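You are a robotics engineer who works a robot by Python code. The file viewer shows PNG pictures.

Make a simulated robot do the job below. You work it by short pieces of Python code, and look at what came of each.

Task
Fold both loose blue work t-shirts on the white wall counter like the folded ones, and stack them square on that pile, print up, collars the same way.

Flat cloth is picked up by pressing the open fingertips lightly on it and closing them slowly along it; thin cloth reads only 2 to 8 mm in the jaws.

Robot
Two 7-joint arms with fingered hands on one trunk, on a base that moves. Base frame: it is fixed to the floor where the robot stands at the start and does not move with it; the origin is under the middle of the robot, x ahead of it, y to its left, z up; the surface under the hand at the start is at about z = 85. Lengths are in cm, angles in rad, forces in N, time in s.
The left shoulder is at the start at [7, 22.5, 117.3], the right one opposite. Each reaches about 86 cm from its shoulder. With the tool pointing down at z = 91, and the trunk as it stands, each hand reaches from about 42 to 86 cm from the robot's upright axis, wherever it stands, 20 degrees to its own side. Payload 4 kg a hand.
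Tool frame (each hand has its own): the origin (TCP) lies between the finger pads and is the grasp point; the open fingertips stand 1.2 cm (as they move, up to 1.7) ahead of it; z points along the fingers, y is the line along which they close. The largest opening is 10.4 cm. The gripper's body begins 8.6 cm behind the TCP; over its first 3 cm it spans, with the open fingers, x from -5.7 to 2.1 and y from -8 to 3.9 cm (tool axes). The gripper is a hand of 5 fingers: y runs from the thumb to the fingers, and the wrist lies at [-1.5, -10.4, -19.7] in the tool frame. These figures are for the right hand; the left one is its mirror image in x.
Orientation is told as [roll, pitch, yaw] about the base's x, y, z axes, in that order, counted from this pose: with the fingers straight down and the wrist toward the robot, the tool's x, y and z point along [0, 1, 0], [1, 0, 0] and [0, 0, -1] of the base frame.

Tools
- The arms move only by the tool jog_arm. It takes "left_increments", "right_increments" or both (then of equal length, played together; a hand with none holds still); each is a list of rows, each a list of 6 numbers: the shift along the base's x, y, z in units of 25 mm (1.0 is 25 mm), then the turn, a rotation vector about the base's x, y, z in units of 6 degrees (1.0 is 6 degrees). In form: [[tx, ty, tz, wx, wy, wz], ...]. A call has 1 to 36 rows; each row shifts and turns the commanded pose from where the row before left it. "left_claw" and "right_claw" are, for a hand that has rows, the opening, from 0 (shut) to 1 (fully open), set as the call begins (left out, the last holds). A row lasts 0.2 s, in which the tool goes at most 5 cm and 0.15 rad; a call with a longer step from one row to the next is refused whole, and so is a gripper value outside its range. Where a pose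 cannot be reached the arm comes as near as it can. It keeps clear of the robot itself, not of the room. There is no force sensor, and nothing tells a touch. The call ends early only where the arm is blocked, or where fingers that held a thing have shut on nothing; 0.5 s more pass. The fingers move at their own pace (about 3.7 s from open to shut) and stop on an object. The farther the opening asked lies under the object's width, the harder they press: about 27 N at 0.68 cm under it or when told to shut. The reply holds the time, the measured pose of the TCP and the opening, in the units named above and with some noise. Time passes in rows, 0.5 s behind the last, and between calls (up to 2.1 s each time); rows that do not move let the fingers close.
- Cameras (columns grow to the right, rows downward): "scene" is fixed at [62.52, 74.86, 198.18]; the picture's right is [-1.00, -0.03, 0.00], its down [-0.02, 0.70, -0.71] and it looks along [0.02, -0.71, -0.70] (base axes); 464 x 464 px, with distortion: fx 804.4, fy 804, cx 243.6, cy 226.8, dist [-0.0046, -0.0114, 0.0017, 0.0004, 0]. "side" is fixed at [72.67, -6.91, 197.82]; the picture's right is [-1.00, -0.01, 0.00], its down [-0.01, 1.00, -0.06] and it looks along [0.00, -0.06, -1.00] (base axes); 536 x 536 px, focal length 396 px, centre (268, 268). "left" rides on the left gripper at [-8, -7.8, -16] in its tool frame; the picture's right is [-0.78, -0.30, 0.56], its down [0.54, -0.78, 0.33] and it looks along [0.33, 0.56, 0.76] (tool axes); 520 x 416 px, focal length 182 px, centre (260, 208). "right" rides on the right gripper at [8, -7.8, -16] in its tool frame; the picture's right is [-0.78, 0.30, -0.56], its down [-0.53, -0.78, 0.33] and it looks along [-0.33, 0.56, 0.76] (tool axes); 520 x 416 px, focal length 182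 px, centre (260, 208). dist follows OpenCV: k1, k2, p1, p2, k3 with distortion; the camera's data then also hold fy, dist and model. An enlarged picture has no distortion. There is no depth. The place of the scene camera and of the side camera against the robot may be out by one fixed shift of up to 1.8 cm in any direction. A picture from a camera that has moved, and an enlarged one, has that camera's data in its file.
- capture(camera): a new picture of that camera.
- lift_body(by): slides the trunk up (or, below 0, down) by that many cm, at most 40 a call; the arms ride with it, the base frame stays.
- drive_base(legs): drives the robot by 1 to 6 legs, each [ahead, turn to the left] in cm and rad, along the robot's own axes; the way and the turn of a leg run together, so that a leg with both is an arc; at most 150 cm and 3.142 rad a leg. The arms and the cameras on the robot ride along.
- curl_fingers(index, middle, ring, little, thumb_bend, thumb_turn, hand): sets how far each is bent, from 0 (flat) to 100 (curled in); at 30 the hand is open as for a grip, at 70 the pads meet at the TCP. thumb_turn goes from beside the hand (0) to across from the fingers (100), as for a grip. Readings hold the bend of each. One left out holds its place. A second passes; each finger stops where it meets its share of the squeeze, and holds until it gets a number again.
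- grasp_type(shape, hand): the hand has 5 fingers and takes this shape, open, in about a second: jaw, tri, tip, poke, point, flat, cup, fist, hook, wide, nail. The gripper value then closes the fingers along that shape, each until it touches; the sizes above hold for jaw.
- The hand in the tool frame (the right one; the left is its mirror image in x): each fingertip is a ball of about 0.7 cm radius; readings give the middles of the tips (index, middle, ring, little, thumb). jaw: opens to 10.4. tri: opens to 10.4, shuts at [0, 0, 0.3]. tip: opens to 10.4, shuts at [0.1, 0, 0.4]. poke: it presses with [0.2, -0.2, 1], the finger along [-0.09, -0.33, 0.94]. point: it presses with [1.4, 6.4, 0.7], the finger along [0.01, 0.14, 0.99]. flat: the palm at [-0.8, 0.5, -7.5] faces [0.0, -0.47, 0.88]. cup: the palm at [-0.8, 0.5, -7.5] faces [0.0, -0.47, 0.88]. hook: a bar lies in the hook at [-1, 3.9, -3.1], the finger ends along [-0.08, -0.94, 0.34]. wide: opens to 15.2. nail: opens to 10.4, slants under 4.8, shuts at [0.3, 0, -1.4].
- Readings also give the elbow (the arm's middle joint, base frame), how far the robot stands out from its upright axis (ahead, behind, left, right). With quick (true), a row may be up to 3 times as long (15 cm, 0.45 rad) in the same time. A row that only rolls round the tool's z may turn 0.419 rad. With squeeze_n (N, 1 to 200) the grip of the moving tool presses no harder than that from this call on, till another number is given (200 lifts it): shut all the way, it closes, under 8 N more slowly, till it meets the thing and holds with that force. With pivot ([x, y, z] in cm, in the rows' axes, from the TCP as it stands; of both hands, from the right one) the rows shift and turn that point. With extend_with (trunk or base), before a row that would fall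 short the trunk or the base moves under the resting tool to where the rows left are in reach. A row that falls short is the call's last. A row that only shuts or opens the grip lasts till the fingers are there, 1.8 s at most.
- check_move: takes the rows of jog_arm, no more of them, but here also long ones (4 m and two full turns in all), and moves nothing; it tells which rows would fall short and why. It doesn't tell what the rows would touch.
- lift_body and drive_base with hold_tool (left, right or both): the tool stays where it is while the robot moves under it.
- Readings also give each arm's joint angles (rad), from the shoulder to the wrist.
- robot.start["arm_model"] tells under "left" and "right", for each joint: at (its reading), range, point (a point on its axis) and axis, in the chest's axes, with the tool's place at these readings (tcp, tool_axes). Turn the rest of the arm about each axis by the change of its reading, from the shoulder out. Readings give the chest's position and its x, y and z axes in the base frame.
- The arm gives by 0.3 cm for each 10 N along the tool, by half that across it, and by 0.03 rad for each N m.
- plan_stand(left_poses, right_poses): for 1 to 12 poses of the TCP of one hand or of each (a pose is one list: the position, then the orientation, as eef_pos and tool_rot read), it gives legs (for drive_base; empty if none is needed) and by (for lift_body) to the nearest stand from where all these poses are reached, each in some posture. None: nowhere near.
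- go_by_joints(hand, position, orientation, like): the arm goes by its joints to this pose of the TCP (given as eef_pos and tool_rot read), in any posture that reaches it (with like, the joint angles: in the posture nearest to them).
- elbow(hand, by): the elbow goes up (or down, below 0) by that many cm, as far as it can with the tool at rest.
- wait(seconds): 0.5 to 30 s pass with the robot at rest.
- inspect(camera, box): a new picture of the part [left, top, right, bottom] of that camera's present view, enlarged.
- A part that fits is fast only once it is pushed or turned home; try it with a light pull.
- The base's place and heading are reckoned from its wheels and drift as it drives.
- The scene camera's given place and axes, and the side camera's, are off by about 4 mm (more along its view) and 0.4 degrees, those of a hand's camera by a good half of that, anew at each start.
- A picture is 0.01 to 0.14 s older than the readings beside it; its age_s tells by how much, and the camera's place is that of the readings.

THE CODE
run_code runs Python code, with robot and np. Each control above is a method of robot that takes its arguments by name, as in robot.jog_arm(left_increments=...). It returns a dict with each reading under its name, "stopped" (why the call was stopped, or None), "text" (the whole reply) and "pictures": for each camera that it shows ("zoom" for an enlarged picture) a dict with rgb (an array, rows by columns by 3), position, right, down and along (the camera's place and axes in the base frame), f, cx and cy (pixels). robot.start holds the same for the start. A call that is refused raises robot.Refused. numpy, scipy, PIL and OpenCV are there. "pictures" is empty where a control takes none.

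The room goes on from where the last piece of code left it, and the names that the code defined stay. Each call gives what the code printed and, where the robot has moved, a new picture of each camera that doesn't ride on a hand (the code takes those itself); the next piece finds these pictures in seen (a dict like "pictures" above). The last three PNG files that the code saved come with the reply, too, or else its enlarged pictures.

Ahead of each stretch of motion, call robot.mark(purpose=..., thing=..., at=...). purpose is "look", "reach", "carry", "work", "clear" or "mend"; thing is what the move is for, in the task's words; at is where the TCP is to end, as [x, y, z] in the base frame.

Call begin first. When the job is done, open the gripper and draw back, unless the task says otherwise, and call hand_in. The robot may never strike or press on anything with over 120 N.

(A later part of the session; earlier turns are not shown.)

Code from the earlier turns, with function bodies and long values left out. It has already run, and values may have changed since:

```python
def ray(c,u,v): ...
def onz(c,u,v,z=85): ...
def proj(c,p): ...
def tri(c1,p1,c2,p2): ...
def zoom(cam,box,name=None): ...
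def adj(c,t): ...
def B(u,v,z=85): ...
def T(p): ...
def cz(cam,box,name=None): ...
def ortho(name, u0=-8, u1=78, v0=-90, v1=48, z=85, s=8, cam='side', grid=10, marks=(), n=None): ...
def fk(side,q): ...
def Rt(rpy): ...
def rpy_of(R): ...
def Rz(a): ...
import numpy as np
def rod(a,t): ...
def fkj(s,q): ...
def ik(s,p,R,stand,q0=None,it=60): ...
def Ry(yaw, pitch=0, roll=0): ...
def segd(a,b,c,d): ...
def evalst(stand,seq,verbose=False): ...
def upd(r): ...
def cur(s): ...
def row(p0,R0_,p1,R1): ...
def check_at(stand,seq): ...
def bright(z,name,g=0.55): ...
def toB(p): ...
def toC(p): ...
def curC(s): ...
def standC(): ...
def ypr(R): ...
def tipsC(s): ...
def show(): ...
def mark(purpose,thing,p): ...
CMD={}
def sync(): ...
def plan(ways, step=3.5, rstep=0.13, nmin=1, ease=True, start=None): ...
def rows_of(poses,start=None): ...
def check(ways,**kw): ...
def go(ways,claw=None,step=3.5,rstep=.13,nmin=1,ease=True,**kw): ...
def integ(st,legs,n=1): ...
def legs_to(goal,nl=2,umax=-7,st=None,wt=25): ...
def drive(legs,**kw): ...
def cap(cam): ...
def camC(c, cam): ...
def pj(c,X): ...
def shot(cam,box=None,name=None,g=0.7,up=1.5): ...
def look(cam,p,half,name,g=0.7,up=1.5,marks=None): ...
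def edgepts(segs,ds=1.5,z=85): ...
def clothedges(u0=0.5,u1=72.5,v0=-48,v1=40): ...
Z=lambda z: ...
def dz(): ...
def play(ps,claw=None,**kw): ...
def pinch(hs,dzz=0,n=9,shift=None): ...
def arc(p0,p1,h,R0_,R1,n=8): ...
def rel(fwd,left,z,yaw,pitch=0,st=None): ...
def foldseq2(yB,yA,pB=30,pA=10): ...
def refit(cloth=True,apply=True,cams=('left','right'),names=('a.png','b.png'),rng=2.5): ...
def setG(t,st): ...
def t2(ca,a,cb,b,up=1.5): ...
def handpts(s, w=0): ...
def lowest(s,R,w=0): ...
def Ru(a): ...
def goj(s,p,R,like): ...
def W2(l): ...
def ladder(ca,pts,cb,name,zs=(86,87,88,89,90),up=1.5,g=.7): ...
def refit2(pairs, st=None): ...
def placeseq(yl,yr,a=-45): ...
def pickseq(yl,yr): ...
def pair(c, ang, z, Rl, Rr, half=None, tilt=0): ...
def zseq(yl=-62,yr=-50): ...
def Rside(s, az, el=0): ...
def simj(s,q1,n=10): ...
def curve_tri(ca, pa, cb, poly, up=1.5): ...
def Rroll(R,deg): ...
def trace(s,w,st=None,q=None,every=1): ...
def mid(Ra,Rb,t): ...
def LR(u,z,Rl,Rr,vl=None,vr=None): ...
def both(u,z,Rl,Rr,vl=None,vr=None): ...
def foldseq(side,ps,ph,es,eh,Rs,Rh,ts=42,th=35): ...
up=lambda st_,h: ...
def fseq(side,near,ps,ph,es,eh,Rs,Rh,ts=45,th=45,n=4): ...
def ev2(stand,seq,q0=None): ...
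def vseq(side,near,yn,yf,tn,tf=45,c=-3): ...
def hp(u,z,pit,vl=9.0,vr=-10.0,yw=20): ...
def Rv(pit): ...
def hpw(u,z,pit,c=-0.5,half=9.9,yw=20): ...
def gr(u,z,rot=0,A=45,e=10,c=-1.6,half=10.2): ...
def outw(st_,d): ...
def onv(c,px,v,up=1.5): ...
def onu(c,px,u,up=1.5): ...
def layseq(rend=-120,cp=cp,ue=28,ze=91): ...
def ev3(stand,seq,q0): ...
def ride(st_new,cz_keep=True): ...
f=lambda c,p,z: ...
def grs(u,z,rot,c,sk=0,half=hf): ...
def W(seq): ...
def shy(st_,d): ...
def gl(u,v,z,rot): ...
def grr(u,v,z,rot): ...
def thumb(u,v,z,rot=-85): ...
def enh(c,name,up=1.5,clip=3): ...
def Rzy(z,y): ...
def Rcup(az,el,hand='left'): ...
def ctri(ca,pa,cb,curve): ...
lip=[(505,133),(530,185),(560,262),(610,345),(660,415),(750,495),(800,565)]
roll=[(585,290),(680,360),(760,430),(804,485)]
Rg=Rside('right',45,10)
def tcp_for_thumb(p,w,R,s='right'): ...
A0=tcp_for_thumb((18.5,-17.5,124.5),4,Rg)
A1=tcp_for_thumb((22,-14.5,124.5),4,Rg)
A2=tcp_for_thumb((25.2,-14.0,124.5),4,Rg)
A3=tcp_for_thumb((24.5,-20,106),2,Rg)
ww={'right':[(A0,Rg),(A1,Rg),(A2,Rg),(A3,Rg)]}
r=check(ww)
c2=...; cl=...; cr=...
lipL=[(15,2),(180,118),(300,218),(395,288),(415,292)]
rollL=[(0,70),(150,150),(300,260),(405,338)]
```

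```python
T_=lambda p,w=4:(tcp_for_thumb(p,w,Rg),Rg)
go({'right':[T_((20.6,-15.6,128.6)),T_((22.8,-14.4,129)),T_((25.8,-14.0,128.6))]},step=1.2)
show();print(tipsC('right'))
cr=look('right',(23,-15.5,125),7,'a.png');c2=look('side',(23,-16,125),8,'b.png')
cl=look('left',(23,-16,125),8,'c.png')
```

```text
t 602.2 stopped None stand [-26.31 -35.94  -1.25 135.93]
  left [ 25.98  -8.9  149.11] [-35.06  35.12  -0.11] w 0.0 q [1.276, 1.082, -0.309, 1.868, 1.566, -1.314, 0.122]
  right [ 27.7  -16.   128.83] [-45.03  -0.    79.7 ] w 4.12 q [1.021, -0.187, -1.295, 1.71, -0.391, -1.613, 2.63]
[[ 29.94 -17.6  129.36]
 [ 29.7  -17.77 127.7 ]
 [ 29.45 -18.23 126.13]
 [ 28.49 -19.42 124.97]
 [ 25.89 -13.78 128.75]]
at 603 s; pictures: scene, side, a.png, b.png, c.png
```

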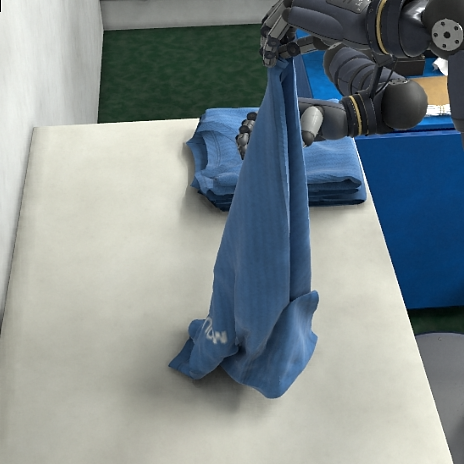

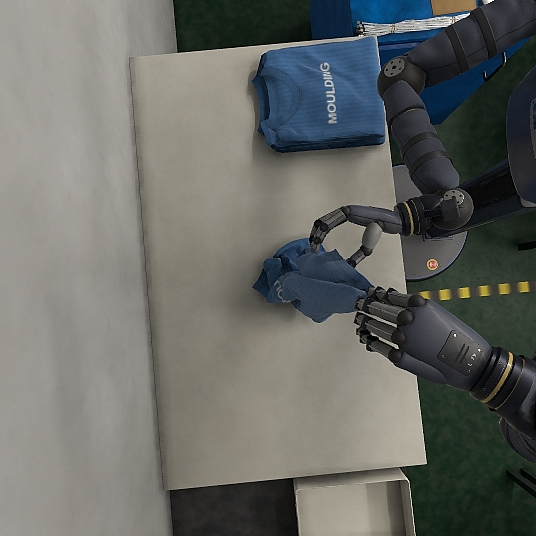

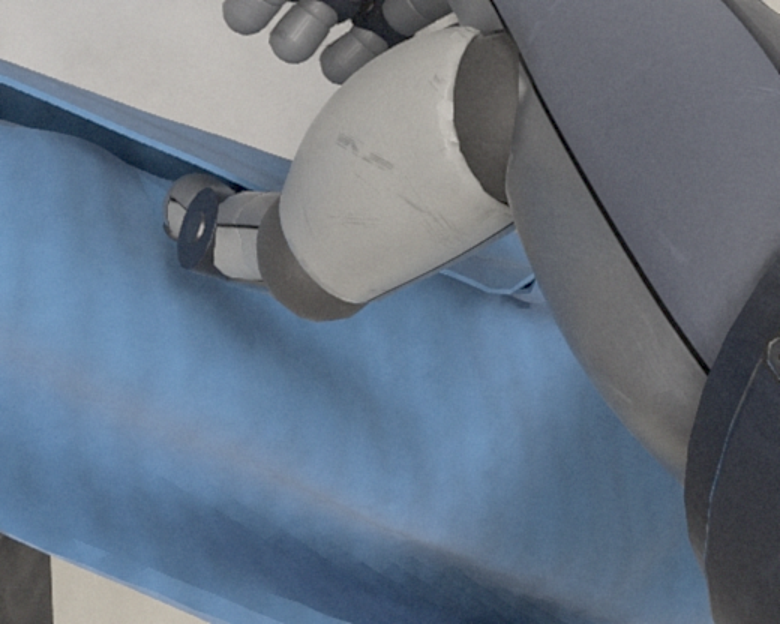

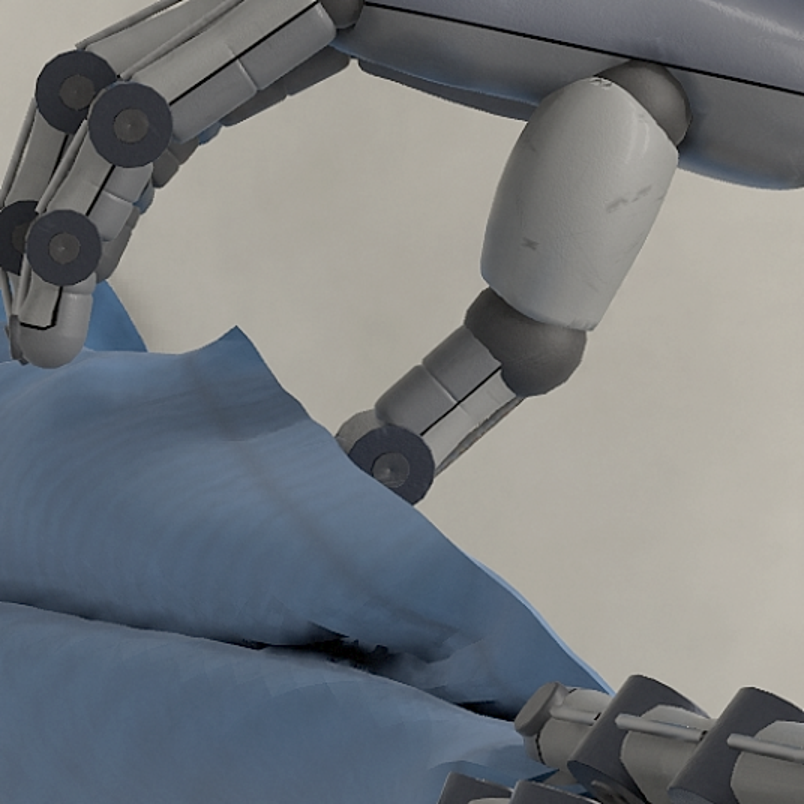

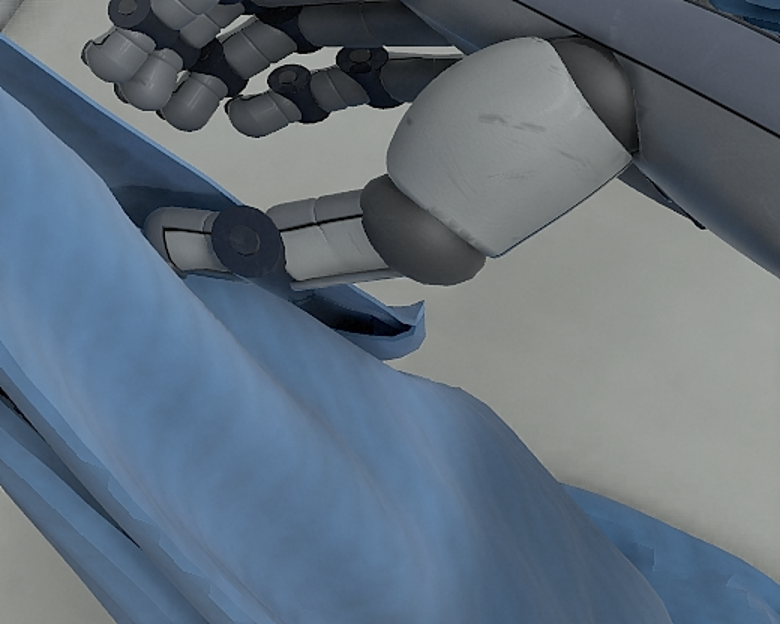

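```python
go({'right':[T_((27.0,-15.6,126),2.8),T_((27.2,-18.5,121),2.8),T_((26.6,-20.5,115.5),2.8)]},claw={'right':2.8},step=1.4)
show();print(tipsC('right'))
cr=look('right',(25,-19,114),9,'a.png');c2=look('side',(25,-19,114),9,'b.png')
cl=look('left',(25,-19,114),10,'c.png')
```

```text
t 605.9 stopped None stand [-26.31 -35.94  -1.25 135.97]
  left [ 25.96  -8.92 149.12] [-35.06  35.18  -0.11] w 0.0 q [1.274, 1.084, -0.309, 1.868, 1.566, -1.314, 0.122]
  right [ 28.05 -22.08 115.74] [-45.03  -0.    79.81] w 2.54 q [0.778, 0.051, -1.4, 1.749, -0.595, -1.421, 2.796]
[[ 29.79 -23.16 116.32]
 [ 29.74 -23.52 114.64]
 [ 29.32 -23.86 113.13]
 [ 28.28 -25.09 111.86]
 [ 26.76 -20.3  115.65]]
at 606 s; pictures: scene, side, a.png, b.png, c.png
```

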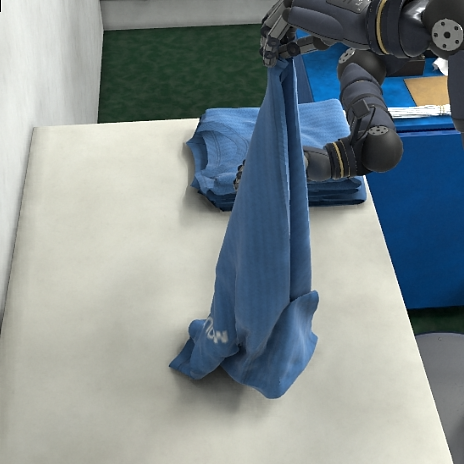

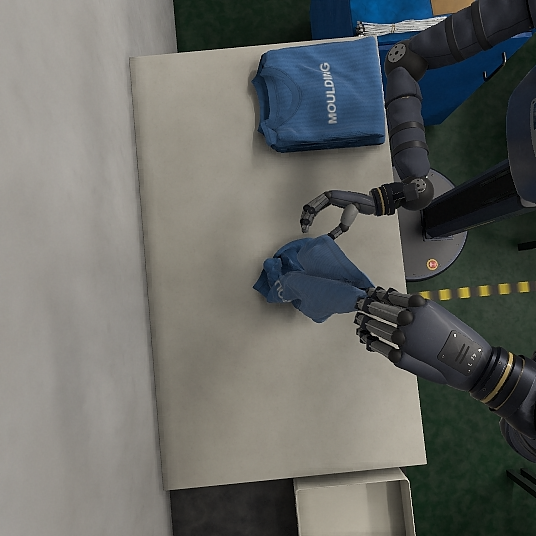

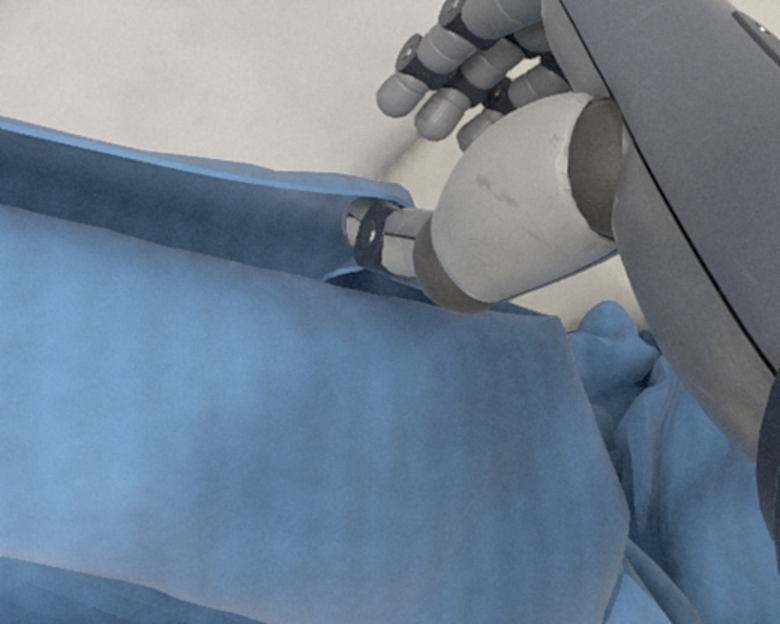

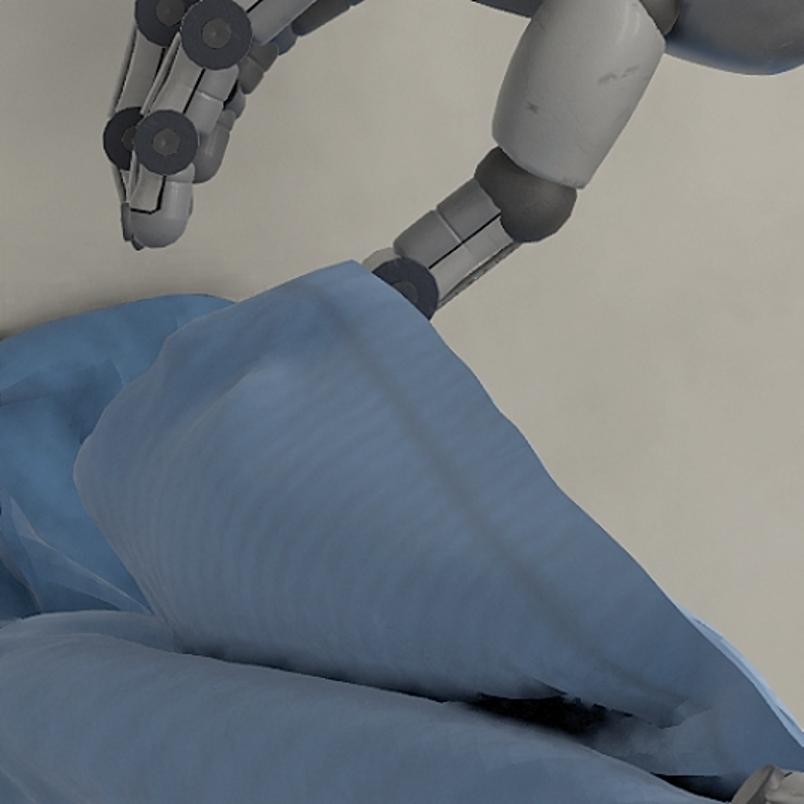

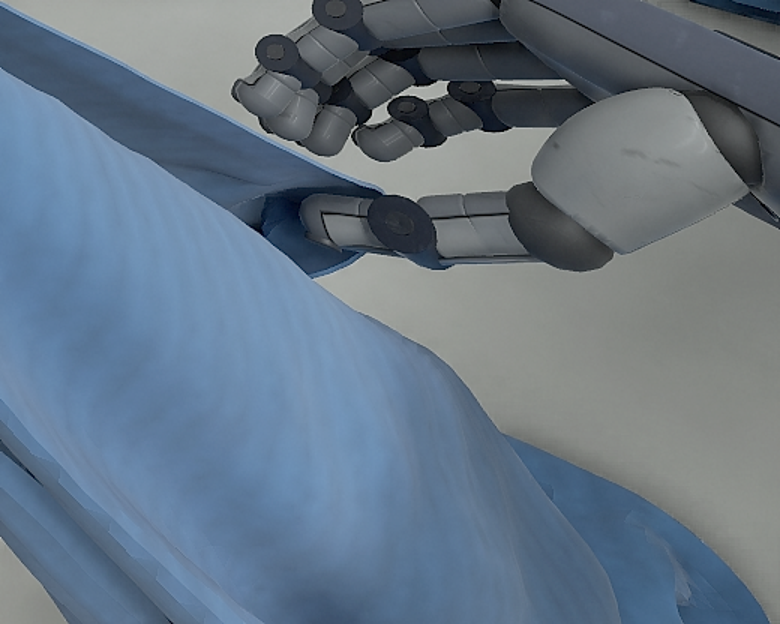

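```python
go({'right':[T_((27.2,-22.3,110.2),2.6)]},step=1.3)
show();print(tipsC('right'),np.linalg.norm(tipsC('right')[4]-CMD['left'][0]))
cr=look('right',(26,-21,109),8,'a.png');c2=look('side',(26,-21,109),8,'b.png')
cl=look('left',(26,-21,109),9,'c.png')
```

```text
t 607.8 stopped None stand [-26.3  -35.94  -1.25 136.07]
  left [ 25.94  -8.92 149.14] [-35.06  35.18   0.  ] w 0.0 q [1.269, 1.086, -0.307, 1.871, 1.566, -1.311, 0.122]
  right [ 28.48 -23.8  110.41] [-45.03  -0.    79.7 ] w 2.54 q [0.651, 0.098, -1.368, 1.677, -0.721, -1.285, 2.855]
[[ 30.21 -24.88 110.99]
 [ 30.16 -25.24 109.31]
 [ 29.74 -25.58 107.8 ]
 [ 28.7  -26.81 106.54]
 [ 27.19 -22.02 110.32]] 40.83320683014929
at 609 s; pictures: scene, side, a.png, b.png, c.png
```

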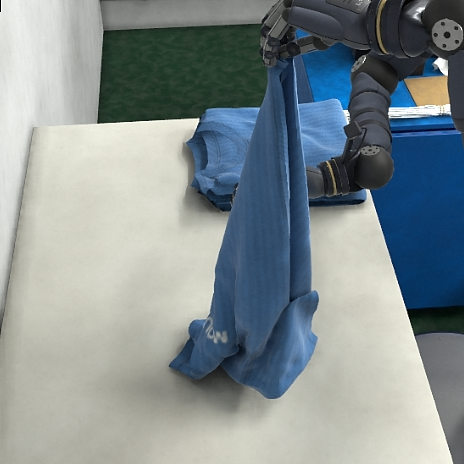

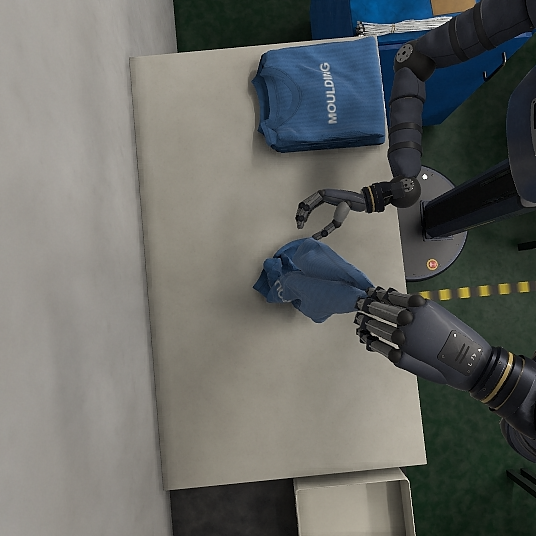

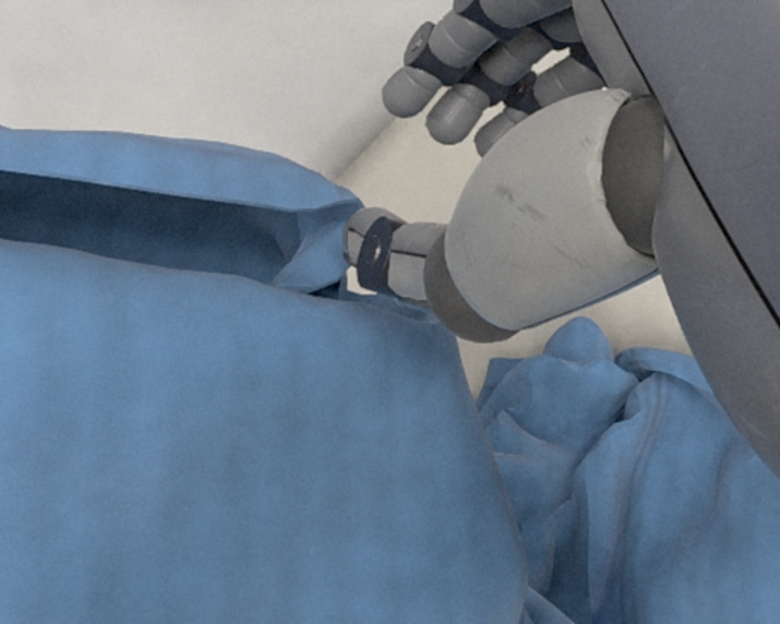

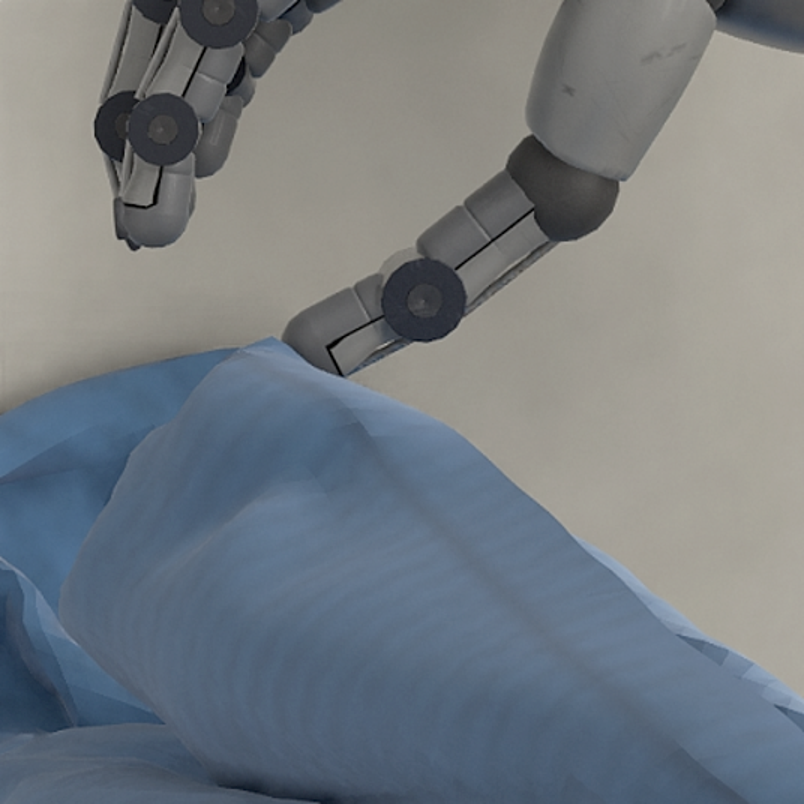

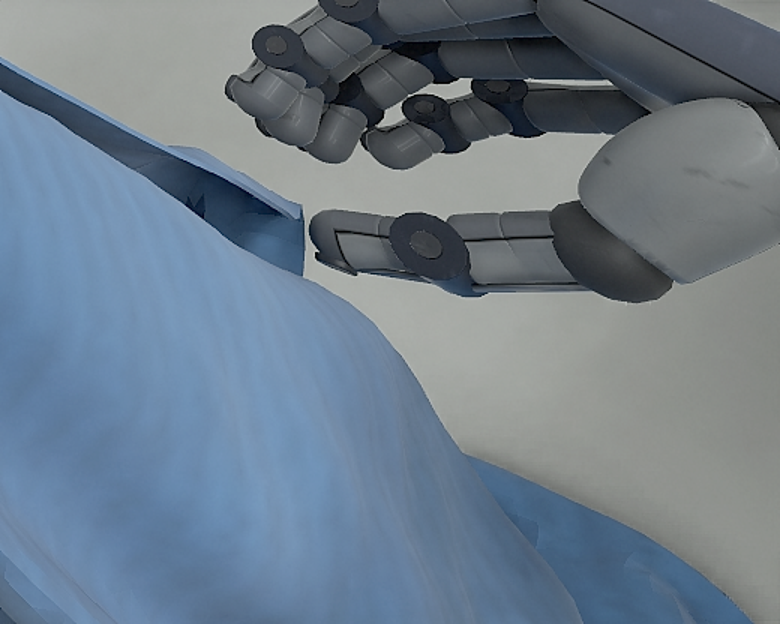

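```python
cr=look('right',(27.5,-19.5,111),4.5,'a.png');enh(cr,'a.png',clip=2.5)
cl2=look('left',(27.5,-19.5,111),6,'b.png');enh(cl2,'b.png',clip=2.5)
```

```text
at 612 s; pictures: a.png, b.png
```

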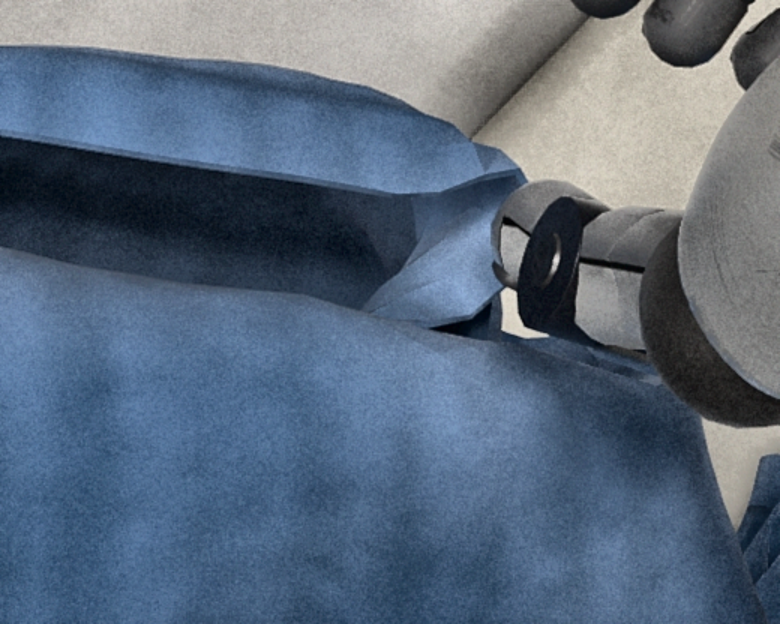

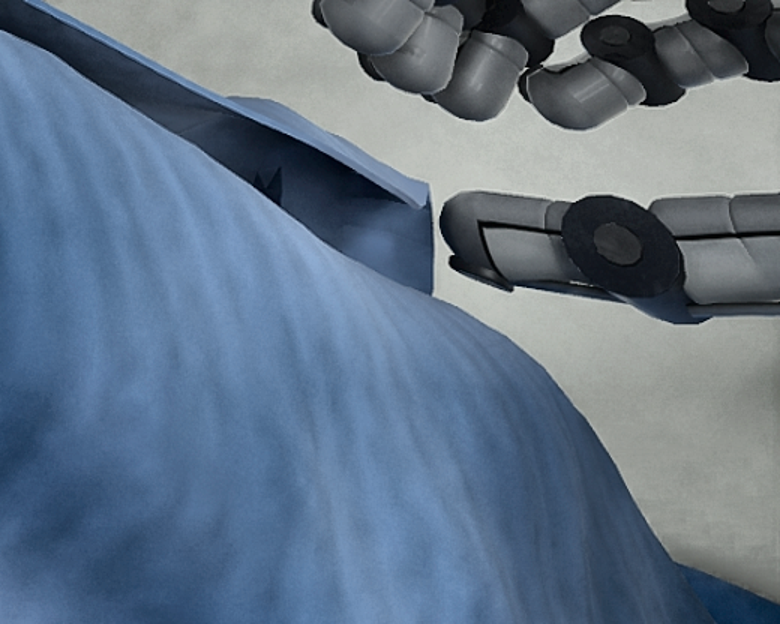

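```python
print('outer bottom',t2(cr,(520,173),cl2,(429,184)))
print('lip bend',t2(cr,(420,194),cl2,(421,207)),t2(cr,(440,192),cl2,(421,207)))
rim=[(429,184),(434,240),(433,297)]
for q in[(500,290),(470,318),(430,326)]:print(q,curve_tri(cr,q,cl2,rim))
lipL=[(25,0),(230,105),(330,155),(421,207)]
for q in[(0,135),(200,166),(400,193)]:print('lip',q,curve_tri(cr,q,cl2,lipL))
rollL=[(0,30),(200,148),(340,252),(433,298),(520,350),(620,460)]
for q in[(0,247),(300,295),(430,328),(600,360)]:print('roll',q,curve_tri(cr,q,cl2,rollL))
print('crease',t2(cr,(415,262),cl2,(268,180)))
```

```text
outer bottom (array([ 28. , -22.2, 110.8]), np.float64(0.04))
lip bend (array([ 27.5, -21.3, 112.1]), np.float64(0.04)) (array([ 27.6, -21.4, 111.8]), np.float64(0.07))
(500, 290) (array([ 27.7, -20.6, 109.8]), np.float64(0.6))
(470, 318) (array([ 27.4, -20.1, 110.1]), np.float64(18.3))
(430, 326) (array([ 27.1, -19.9, 110.7]), np.float64(23.3))
lip (0, 135) (array([ 26.5, -19.7, 117.3]), np.float64(0.7))
lip (200, 166) (array([ 26.9, -20.4, 115.1]), np.float64(1.0))
lip (400, 193) (array([ 27.4, -21.2, 112.4]), np.float64(0.8))
roll (0, 247) (array([ 26.4, -18.5, 116.5]), np.float64(1.3))
roll (300, 295) (array([ 26.7, -19.6, 112.8]), np.float64(0.3))
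roll (430, 328) (array([ 26.6, -20.1, 111. ]), np.float64(0.6))
roll (600, 360) (array([ 26.9, -20.9, 108.2]), np.float64(0.6))
crease (array([ 29.5, -20.1, 110.8]), np.float64(1.68))
at 612 s; pictures: none, as the robot has not moved
```

```python
Rg2=Rside('right',40,35)
T2=lambda p,R=Rg2,w=2.6:(tcp_for_thumb(p,w,R),R)
ww={'right':[T2((25.2,-21.6,113.2),mid(Rg,Rg2,.6)),T2((25.4,-20.2,114.6)),T2((27.2,-19.4,113.6)),T2((30.2,-19.2,111.6)),T2((31.2,-19.6,108))]}
r=check(ww);print(r)
if 'every' in r:
    go(ww,step=1.1,rstep=.1)
    show();print(tipsC('right'),np.linalg.norm(tipsC('right')[4]-CMD['left'][0]))
    cr=look('right',(29,-20,109),6,'a.png');c2=look('side',(28,-20,109),8,'b.png')
    cl=look('left',(28,-20,109),8,'c.png')
```

```text
every row is in reach
t 617.7 stopped None stand [-26.3  -35.94  -1.25 136.  ]
  left [ 25.97  -8.91 149.12] [-35.06  35.18  -0.11] w 0.0 q [1.272, 1.084, -0.309, 1.869, 1.566, -1.312, 0.122]
  right [ 32.46 -21.2  108.3 ] [-49.84   0.11  55.12] w 2.54 q [0.976, -0.08, -1.475, 1.447, -0.129, -1.532, 2.662]
[[ 34.26 -22.29 108.63]
 [ 33.66 -23.08 107.23]
 [ 32.77 -23.76 106.08]
 [ 31.35 -25.14 105.6 ]
 [ 31.28 -19.36 108.07]] 42.553822383247734
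at 618 s; pictures: scene, side, a.png, b.png, c.png
```

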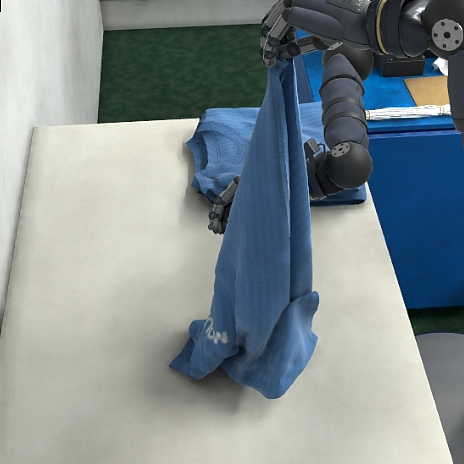

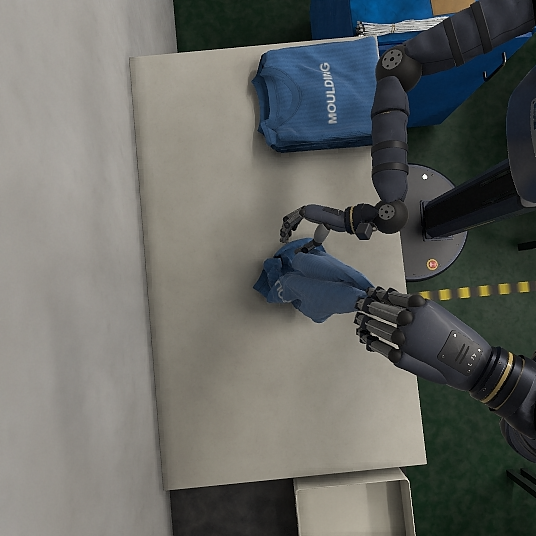

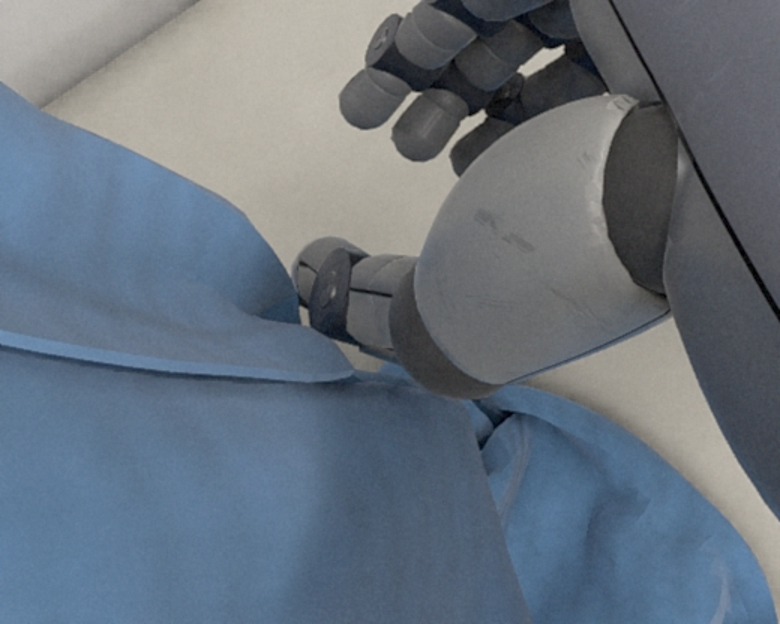

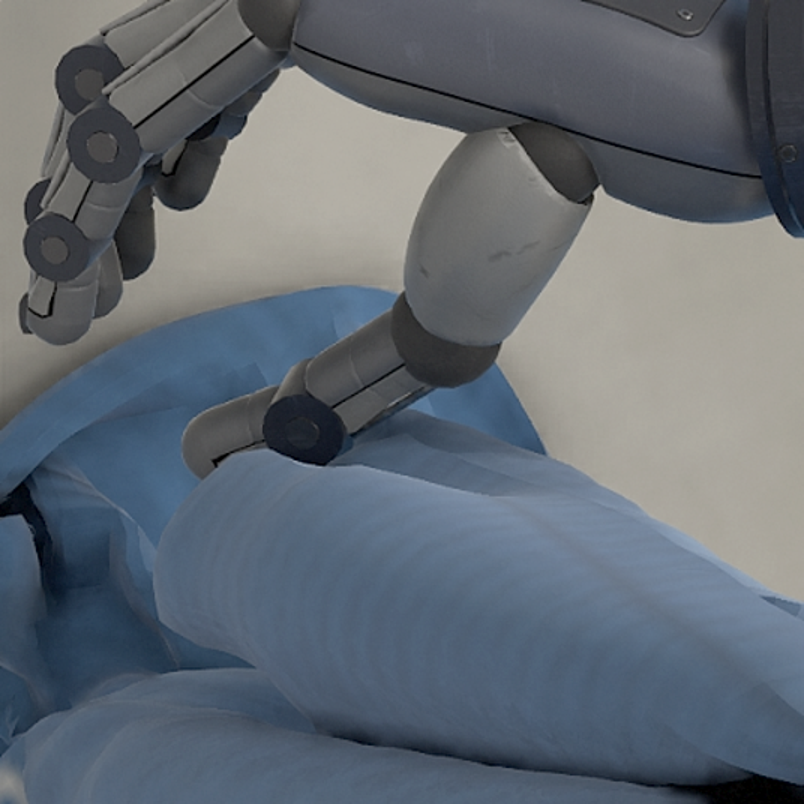

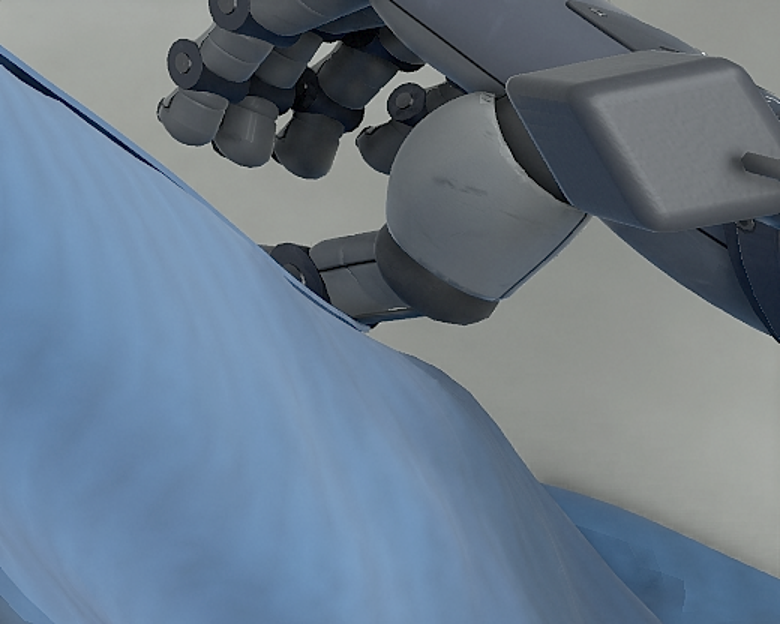

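```python
mark('mend','second hem corner of t-shirt 2',T2((22,-22.5,113))[0])
go({'right':[T2((28.5,-23,109.5)),T2((23,-22.5,113))]},step=2)
upd(robot.wait(seconds=1.0))
cr=look('right',(26,-18,111),6,'a.png');enh(cr,'a.png',clip=2.5)
c2=look('side',(26,-18,110),8,'b.png');enh(c2,'b.png',clip=2.5)
cl=look('left',(26,-18,110),8,'c.png');enh(cl,'c.png',clip=2.5)
```

```text
at 621 s; pictures: scene, side, a.png, b.png, c.png
```

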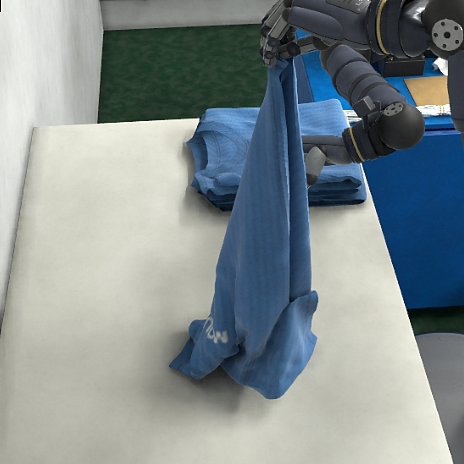

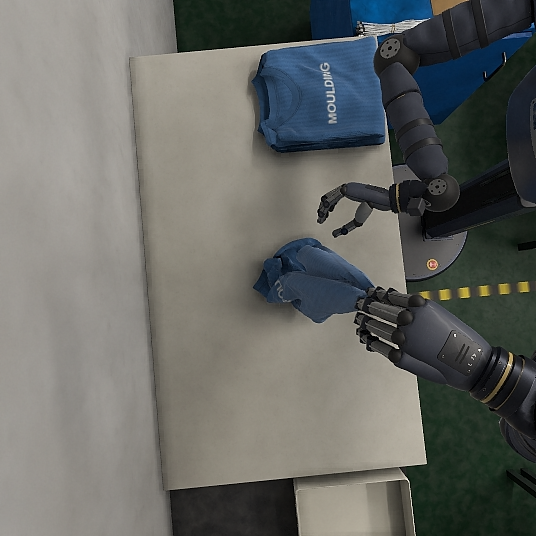

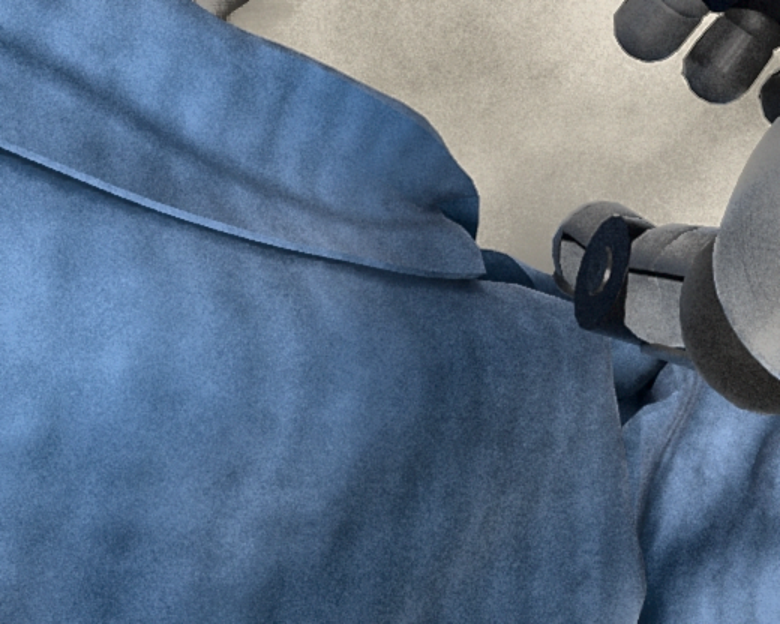

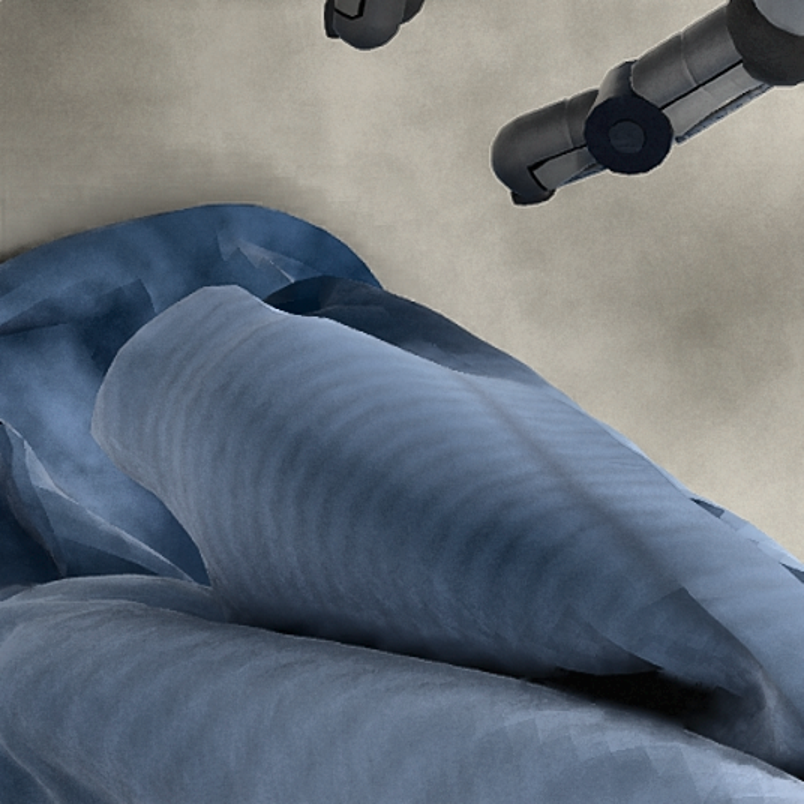

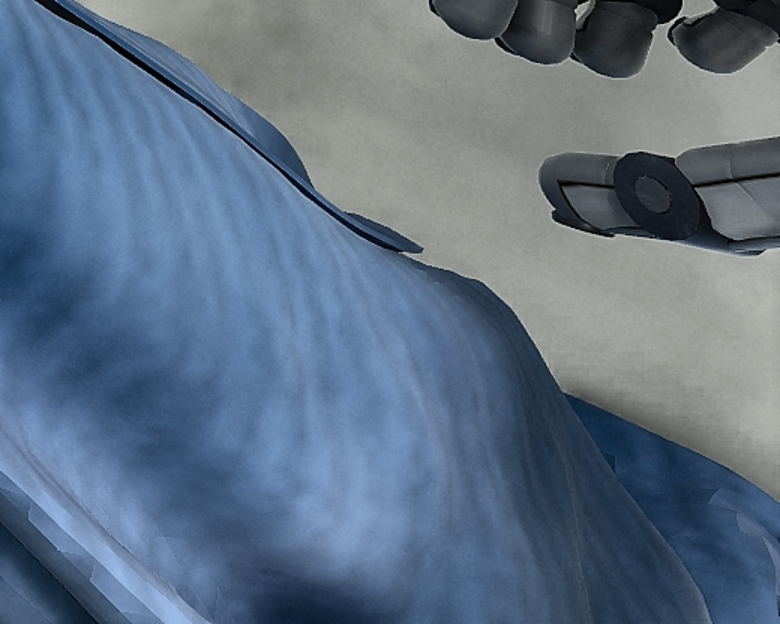

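```python
tip,e=t2(cr,(485,275),cl,(423,251));print(tip,e,np.linalg.norm(tip-CMD['left'][0]))
lipL=[(45,0),(150,65),(250,140),(330,208),(385,240),(423,251)]
for q in[(0,148),(150,205),(300,252),(400,272)]:print('lip',q,curve_tri(cr,q,cl,lipL))
print('notch',t2(cr,(445,212),cl,(345,212)),t2(cr,(445,212),c2,(265,303)),t2(cr,(478,205),c2,(235,287)))
print(t2(cr,(485,275),c2,(330,277)),t2(cr,(420,115),c2,(95,420)))
cz_=look('right',tip,2.5,'a.png');enh(cz_,'a.png',clip=3)
cz2=look('left',tip,4.5,'b.png');enh(cz2,'b.png',clip=3)
```

```text
[ 25.9 -19.7 110.4] 0.02 40.05571120327289
lip (0, 148) (array([ 24.9, -17.1, 120.1]), np.float64(0.5))
lip (150, 205) (array([ 25. , -17.5, 117.8]), np.float64(0.9))
lip (300, 252) (array([ 25.1, -18.2, 115. ]), np.float64(0.4))
lip (400, 272) (array([ 25.3, -18.9, 112.8]), np.float64(0.2))
notch (array([ 27.5, -19.6, 110.7]), np.float64(0.2)) (array([ 28.5, -19.9, 109.8]), np.float64(0.98)) (array([ 28.9, -20.4, 108.7]), np.float64(0.96))
(array([ 27. , -20.2, 109.3]), np.float64(1.42)) (array([ 32.3, -19.1, 108.4]), np.float64(1.25))
at 621 s; pictures: a.png, b.png
```

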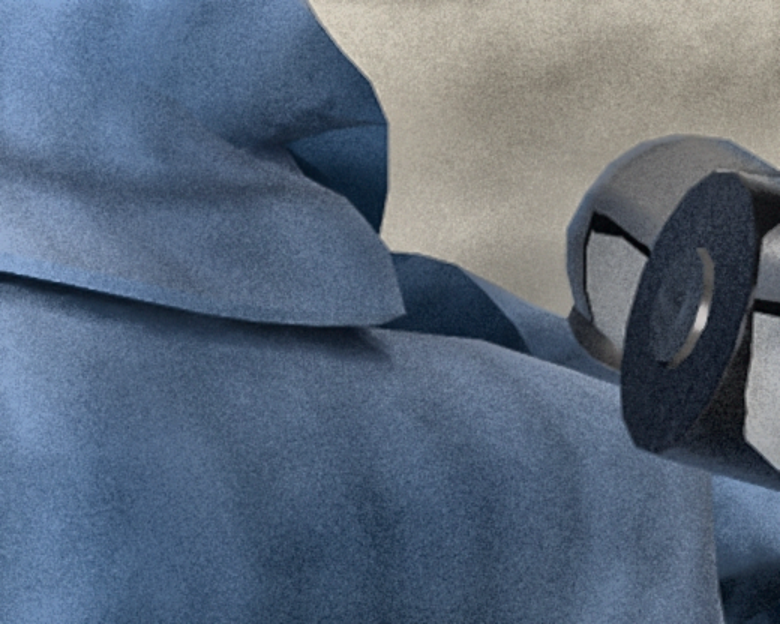

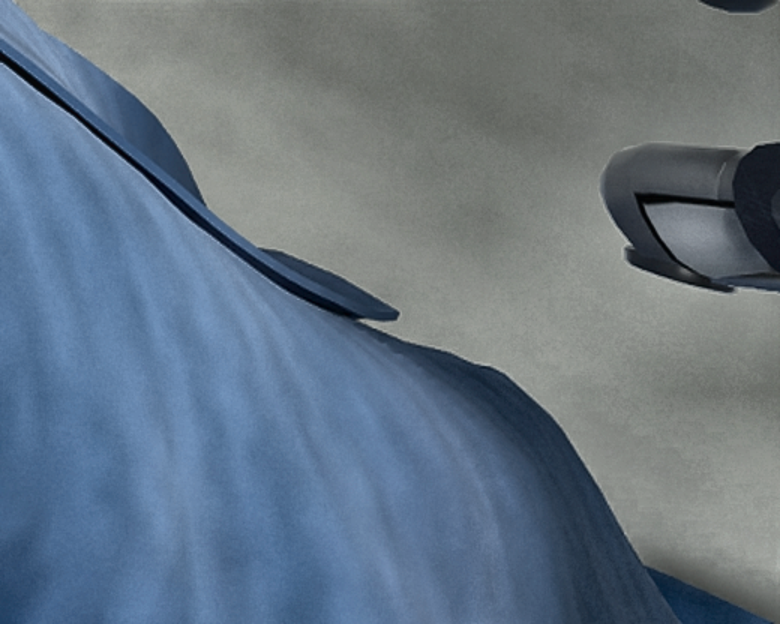

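```python
ww={'left':[((26,-25,146),CMD['left'][1])],'right':[((21,-35,107),Rside('right',50,28))]}
r=check(ww);print(r);trace('left',ww,every=2);trace('right',ww,every=2)
if 'every' in r:
    mark('mend','second hem corner of t-shirt 2',(26,-25,146))
    go(ww,step=3)
    show()
    cr=look('right',(26,-25,108),12,'a.png')
    cs=look('scene',(26,-20,105),22,'b.png')
    cl=look('left',(26,-25,108),14,'c.png')
```

```text
every row is in reach
[ 26.  -10.6 148.7] 0.0 [ 1.29  1.05 -0.34  1.9   1.52 -1.31  0.17] elb [ -1.5  14.4 133. ] wr [ 10.6   2.  158.9]
[ 26.  -17.  147.5] 0.0 [ 1.34  0.95 -0.44  2.01  1.37 -1.3   0.35] elb [  1.5  12.3 133.1] wr [ 10.6  -4.4 157.7]
[ 26.  -23.4 146.3] 0.0 [ 1.39  0.82 -0.56  2.08  1.21 -1.33  0.52] elb [  4.9   9.2 133.4] wr [ 10.6 -10.8 156.5]
[ 23.9 -25.3 112.5] 0.0 [ 0.95  0.06 -1.5   1.9  -0.15 -1.83  2.64] elb [  7.2 -59.1 116.9] wr [  4.1 -28.7 122.4]
[ 22.6 -29.6 110.1] 0.0 [ 0.91  0.25 -1.56  2.04 -0.22 -1.7   2.7 ] elb [  5.7 -65.5 116. ] wr [  2.8 -34.7 119.1]
[ 21.3 -33.9 107.6] 0.0 [ 0.87  0.45 -1.64  2.13 -0.33 -1.54  2.78] elb [  3.2 -71.7 116.2] wr [  1.6 -40.7 115.8]
t 623.0 stopped None stand [-26.31 -35.94  -1.25 135.94]
  left [ 25.99 -24.93 146.16] [-34.94  35.12   0.  ] w 0.0 q [1.395, 0.785, -0.574, 2.087, 1.171, -1.34, 0.546]
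  right [ 20.97 -34.88 107.19] [-39.93  -0.    61.88] w 2.54 q [0.7, 0.487, -1.485, 2.147, -0.419, -1.443, 2.651]
at 624 s; pictures: scene, side, a.png, b.png, c.png
```

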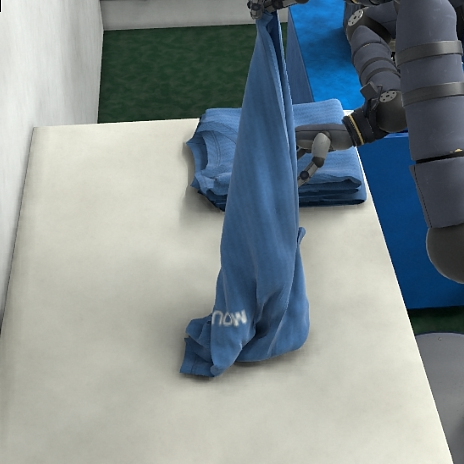

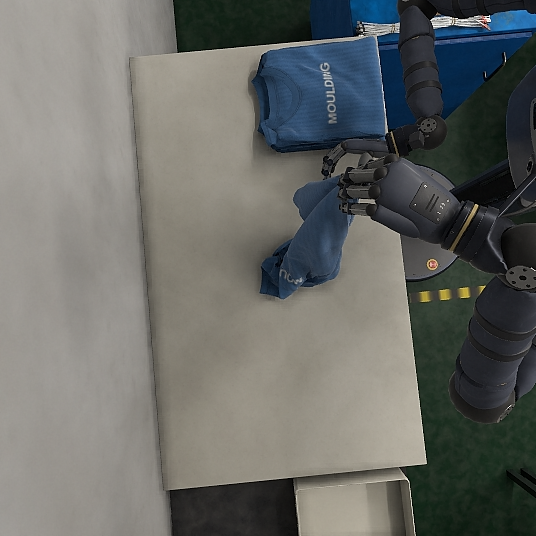

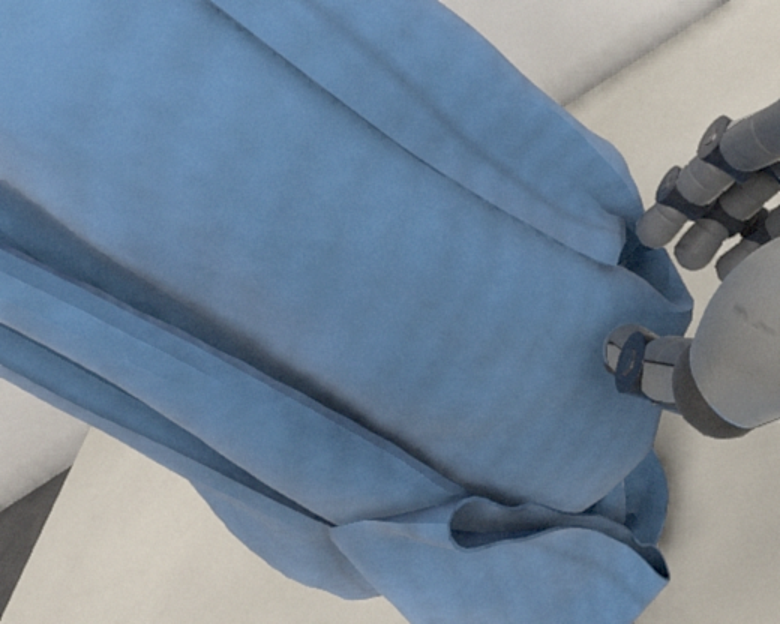

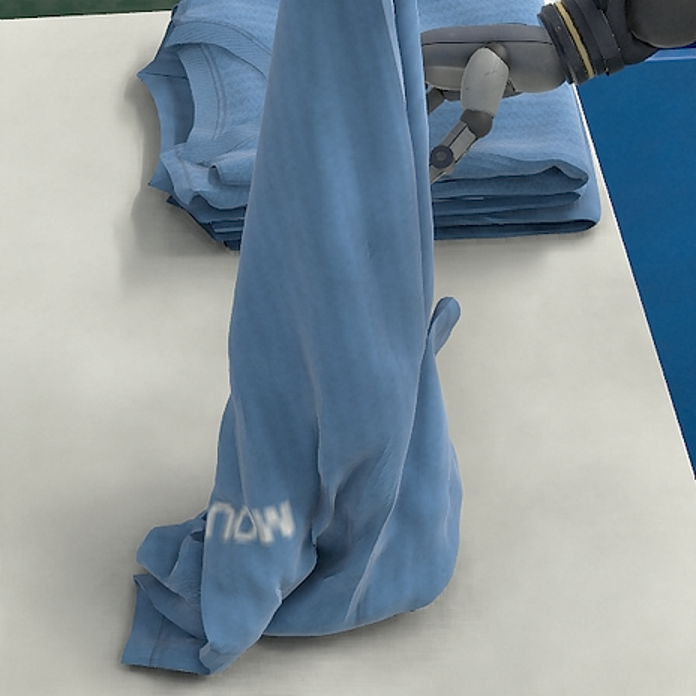

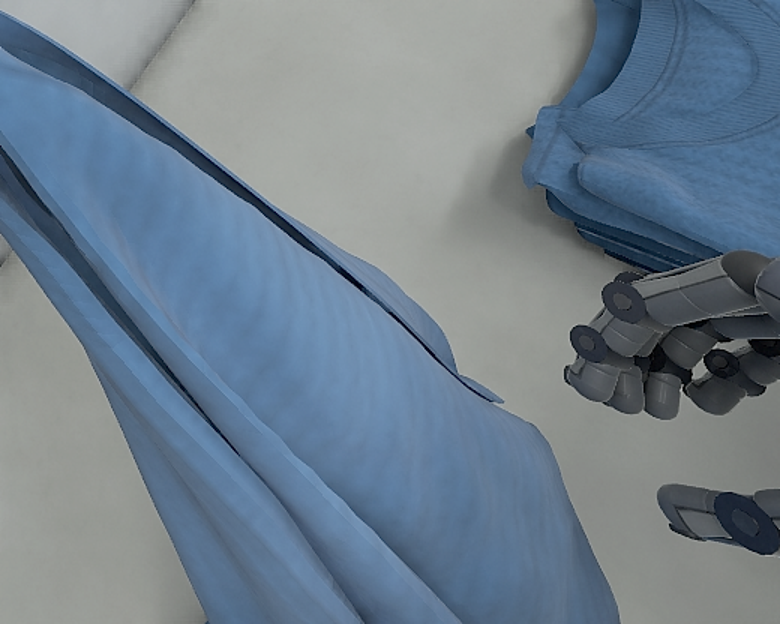

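```python
cr=shot('right',[0,60,280,284],'a.png');enh(cr,'a.png',clip=2.5)
cl=shot('left',[240,170,460,346],'b.png');enh(cl,'b.png',clip=2.5)
cs=look('scene',(24,-28,130),14,'c.png')
```

```text
at 625 s; pictures: a.png, b.png, c.png
```

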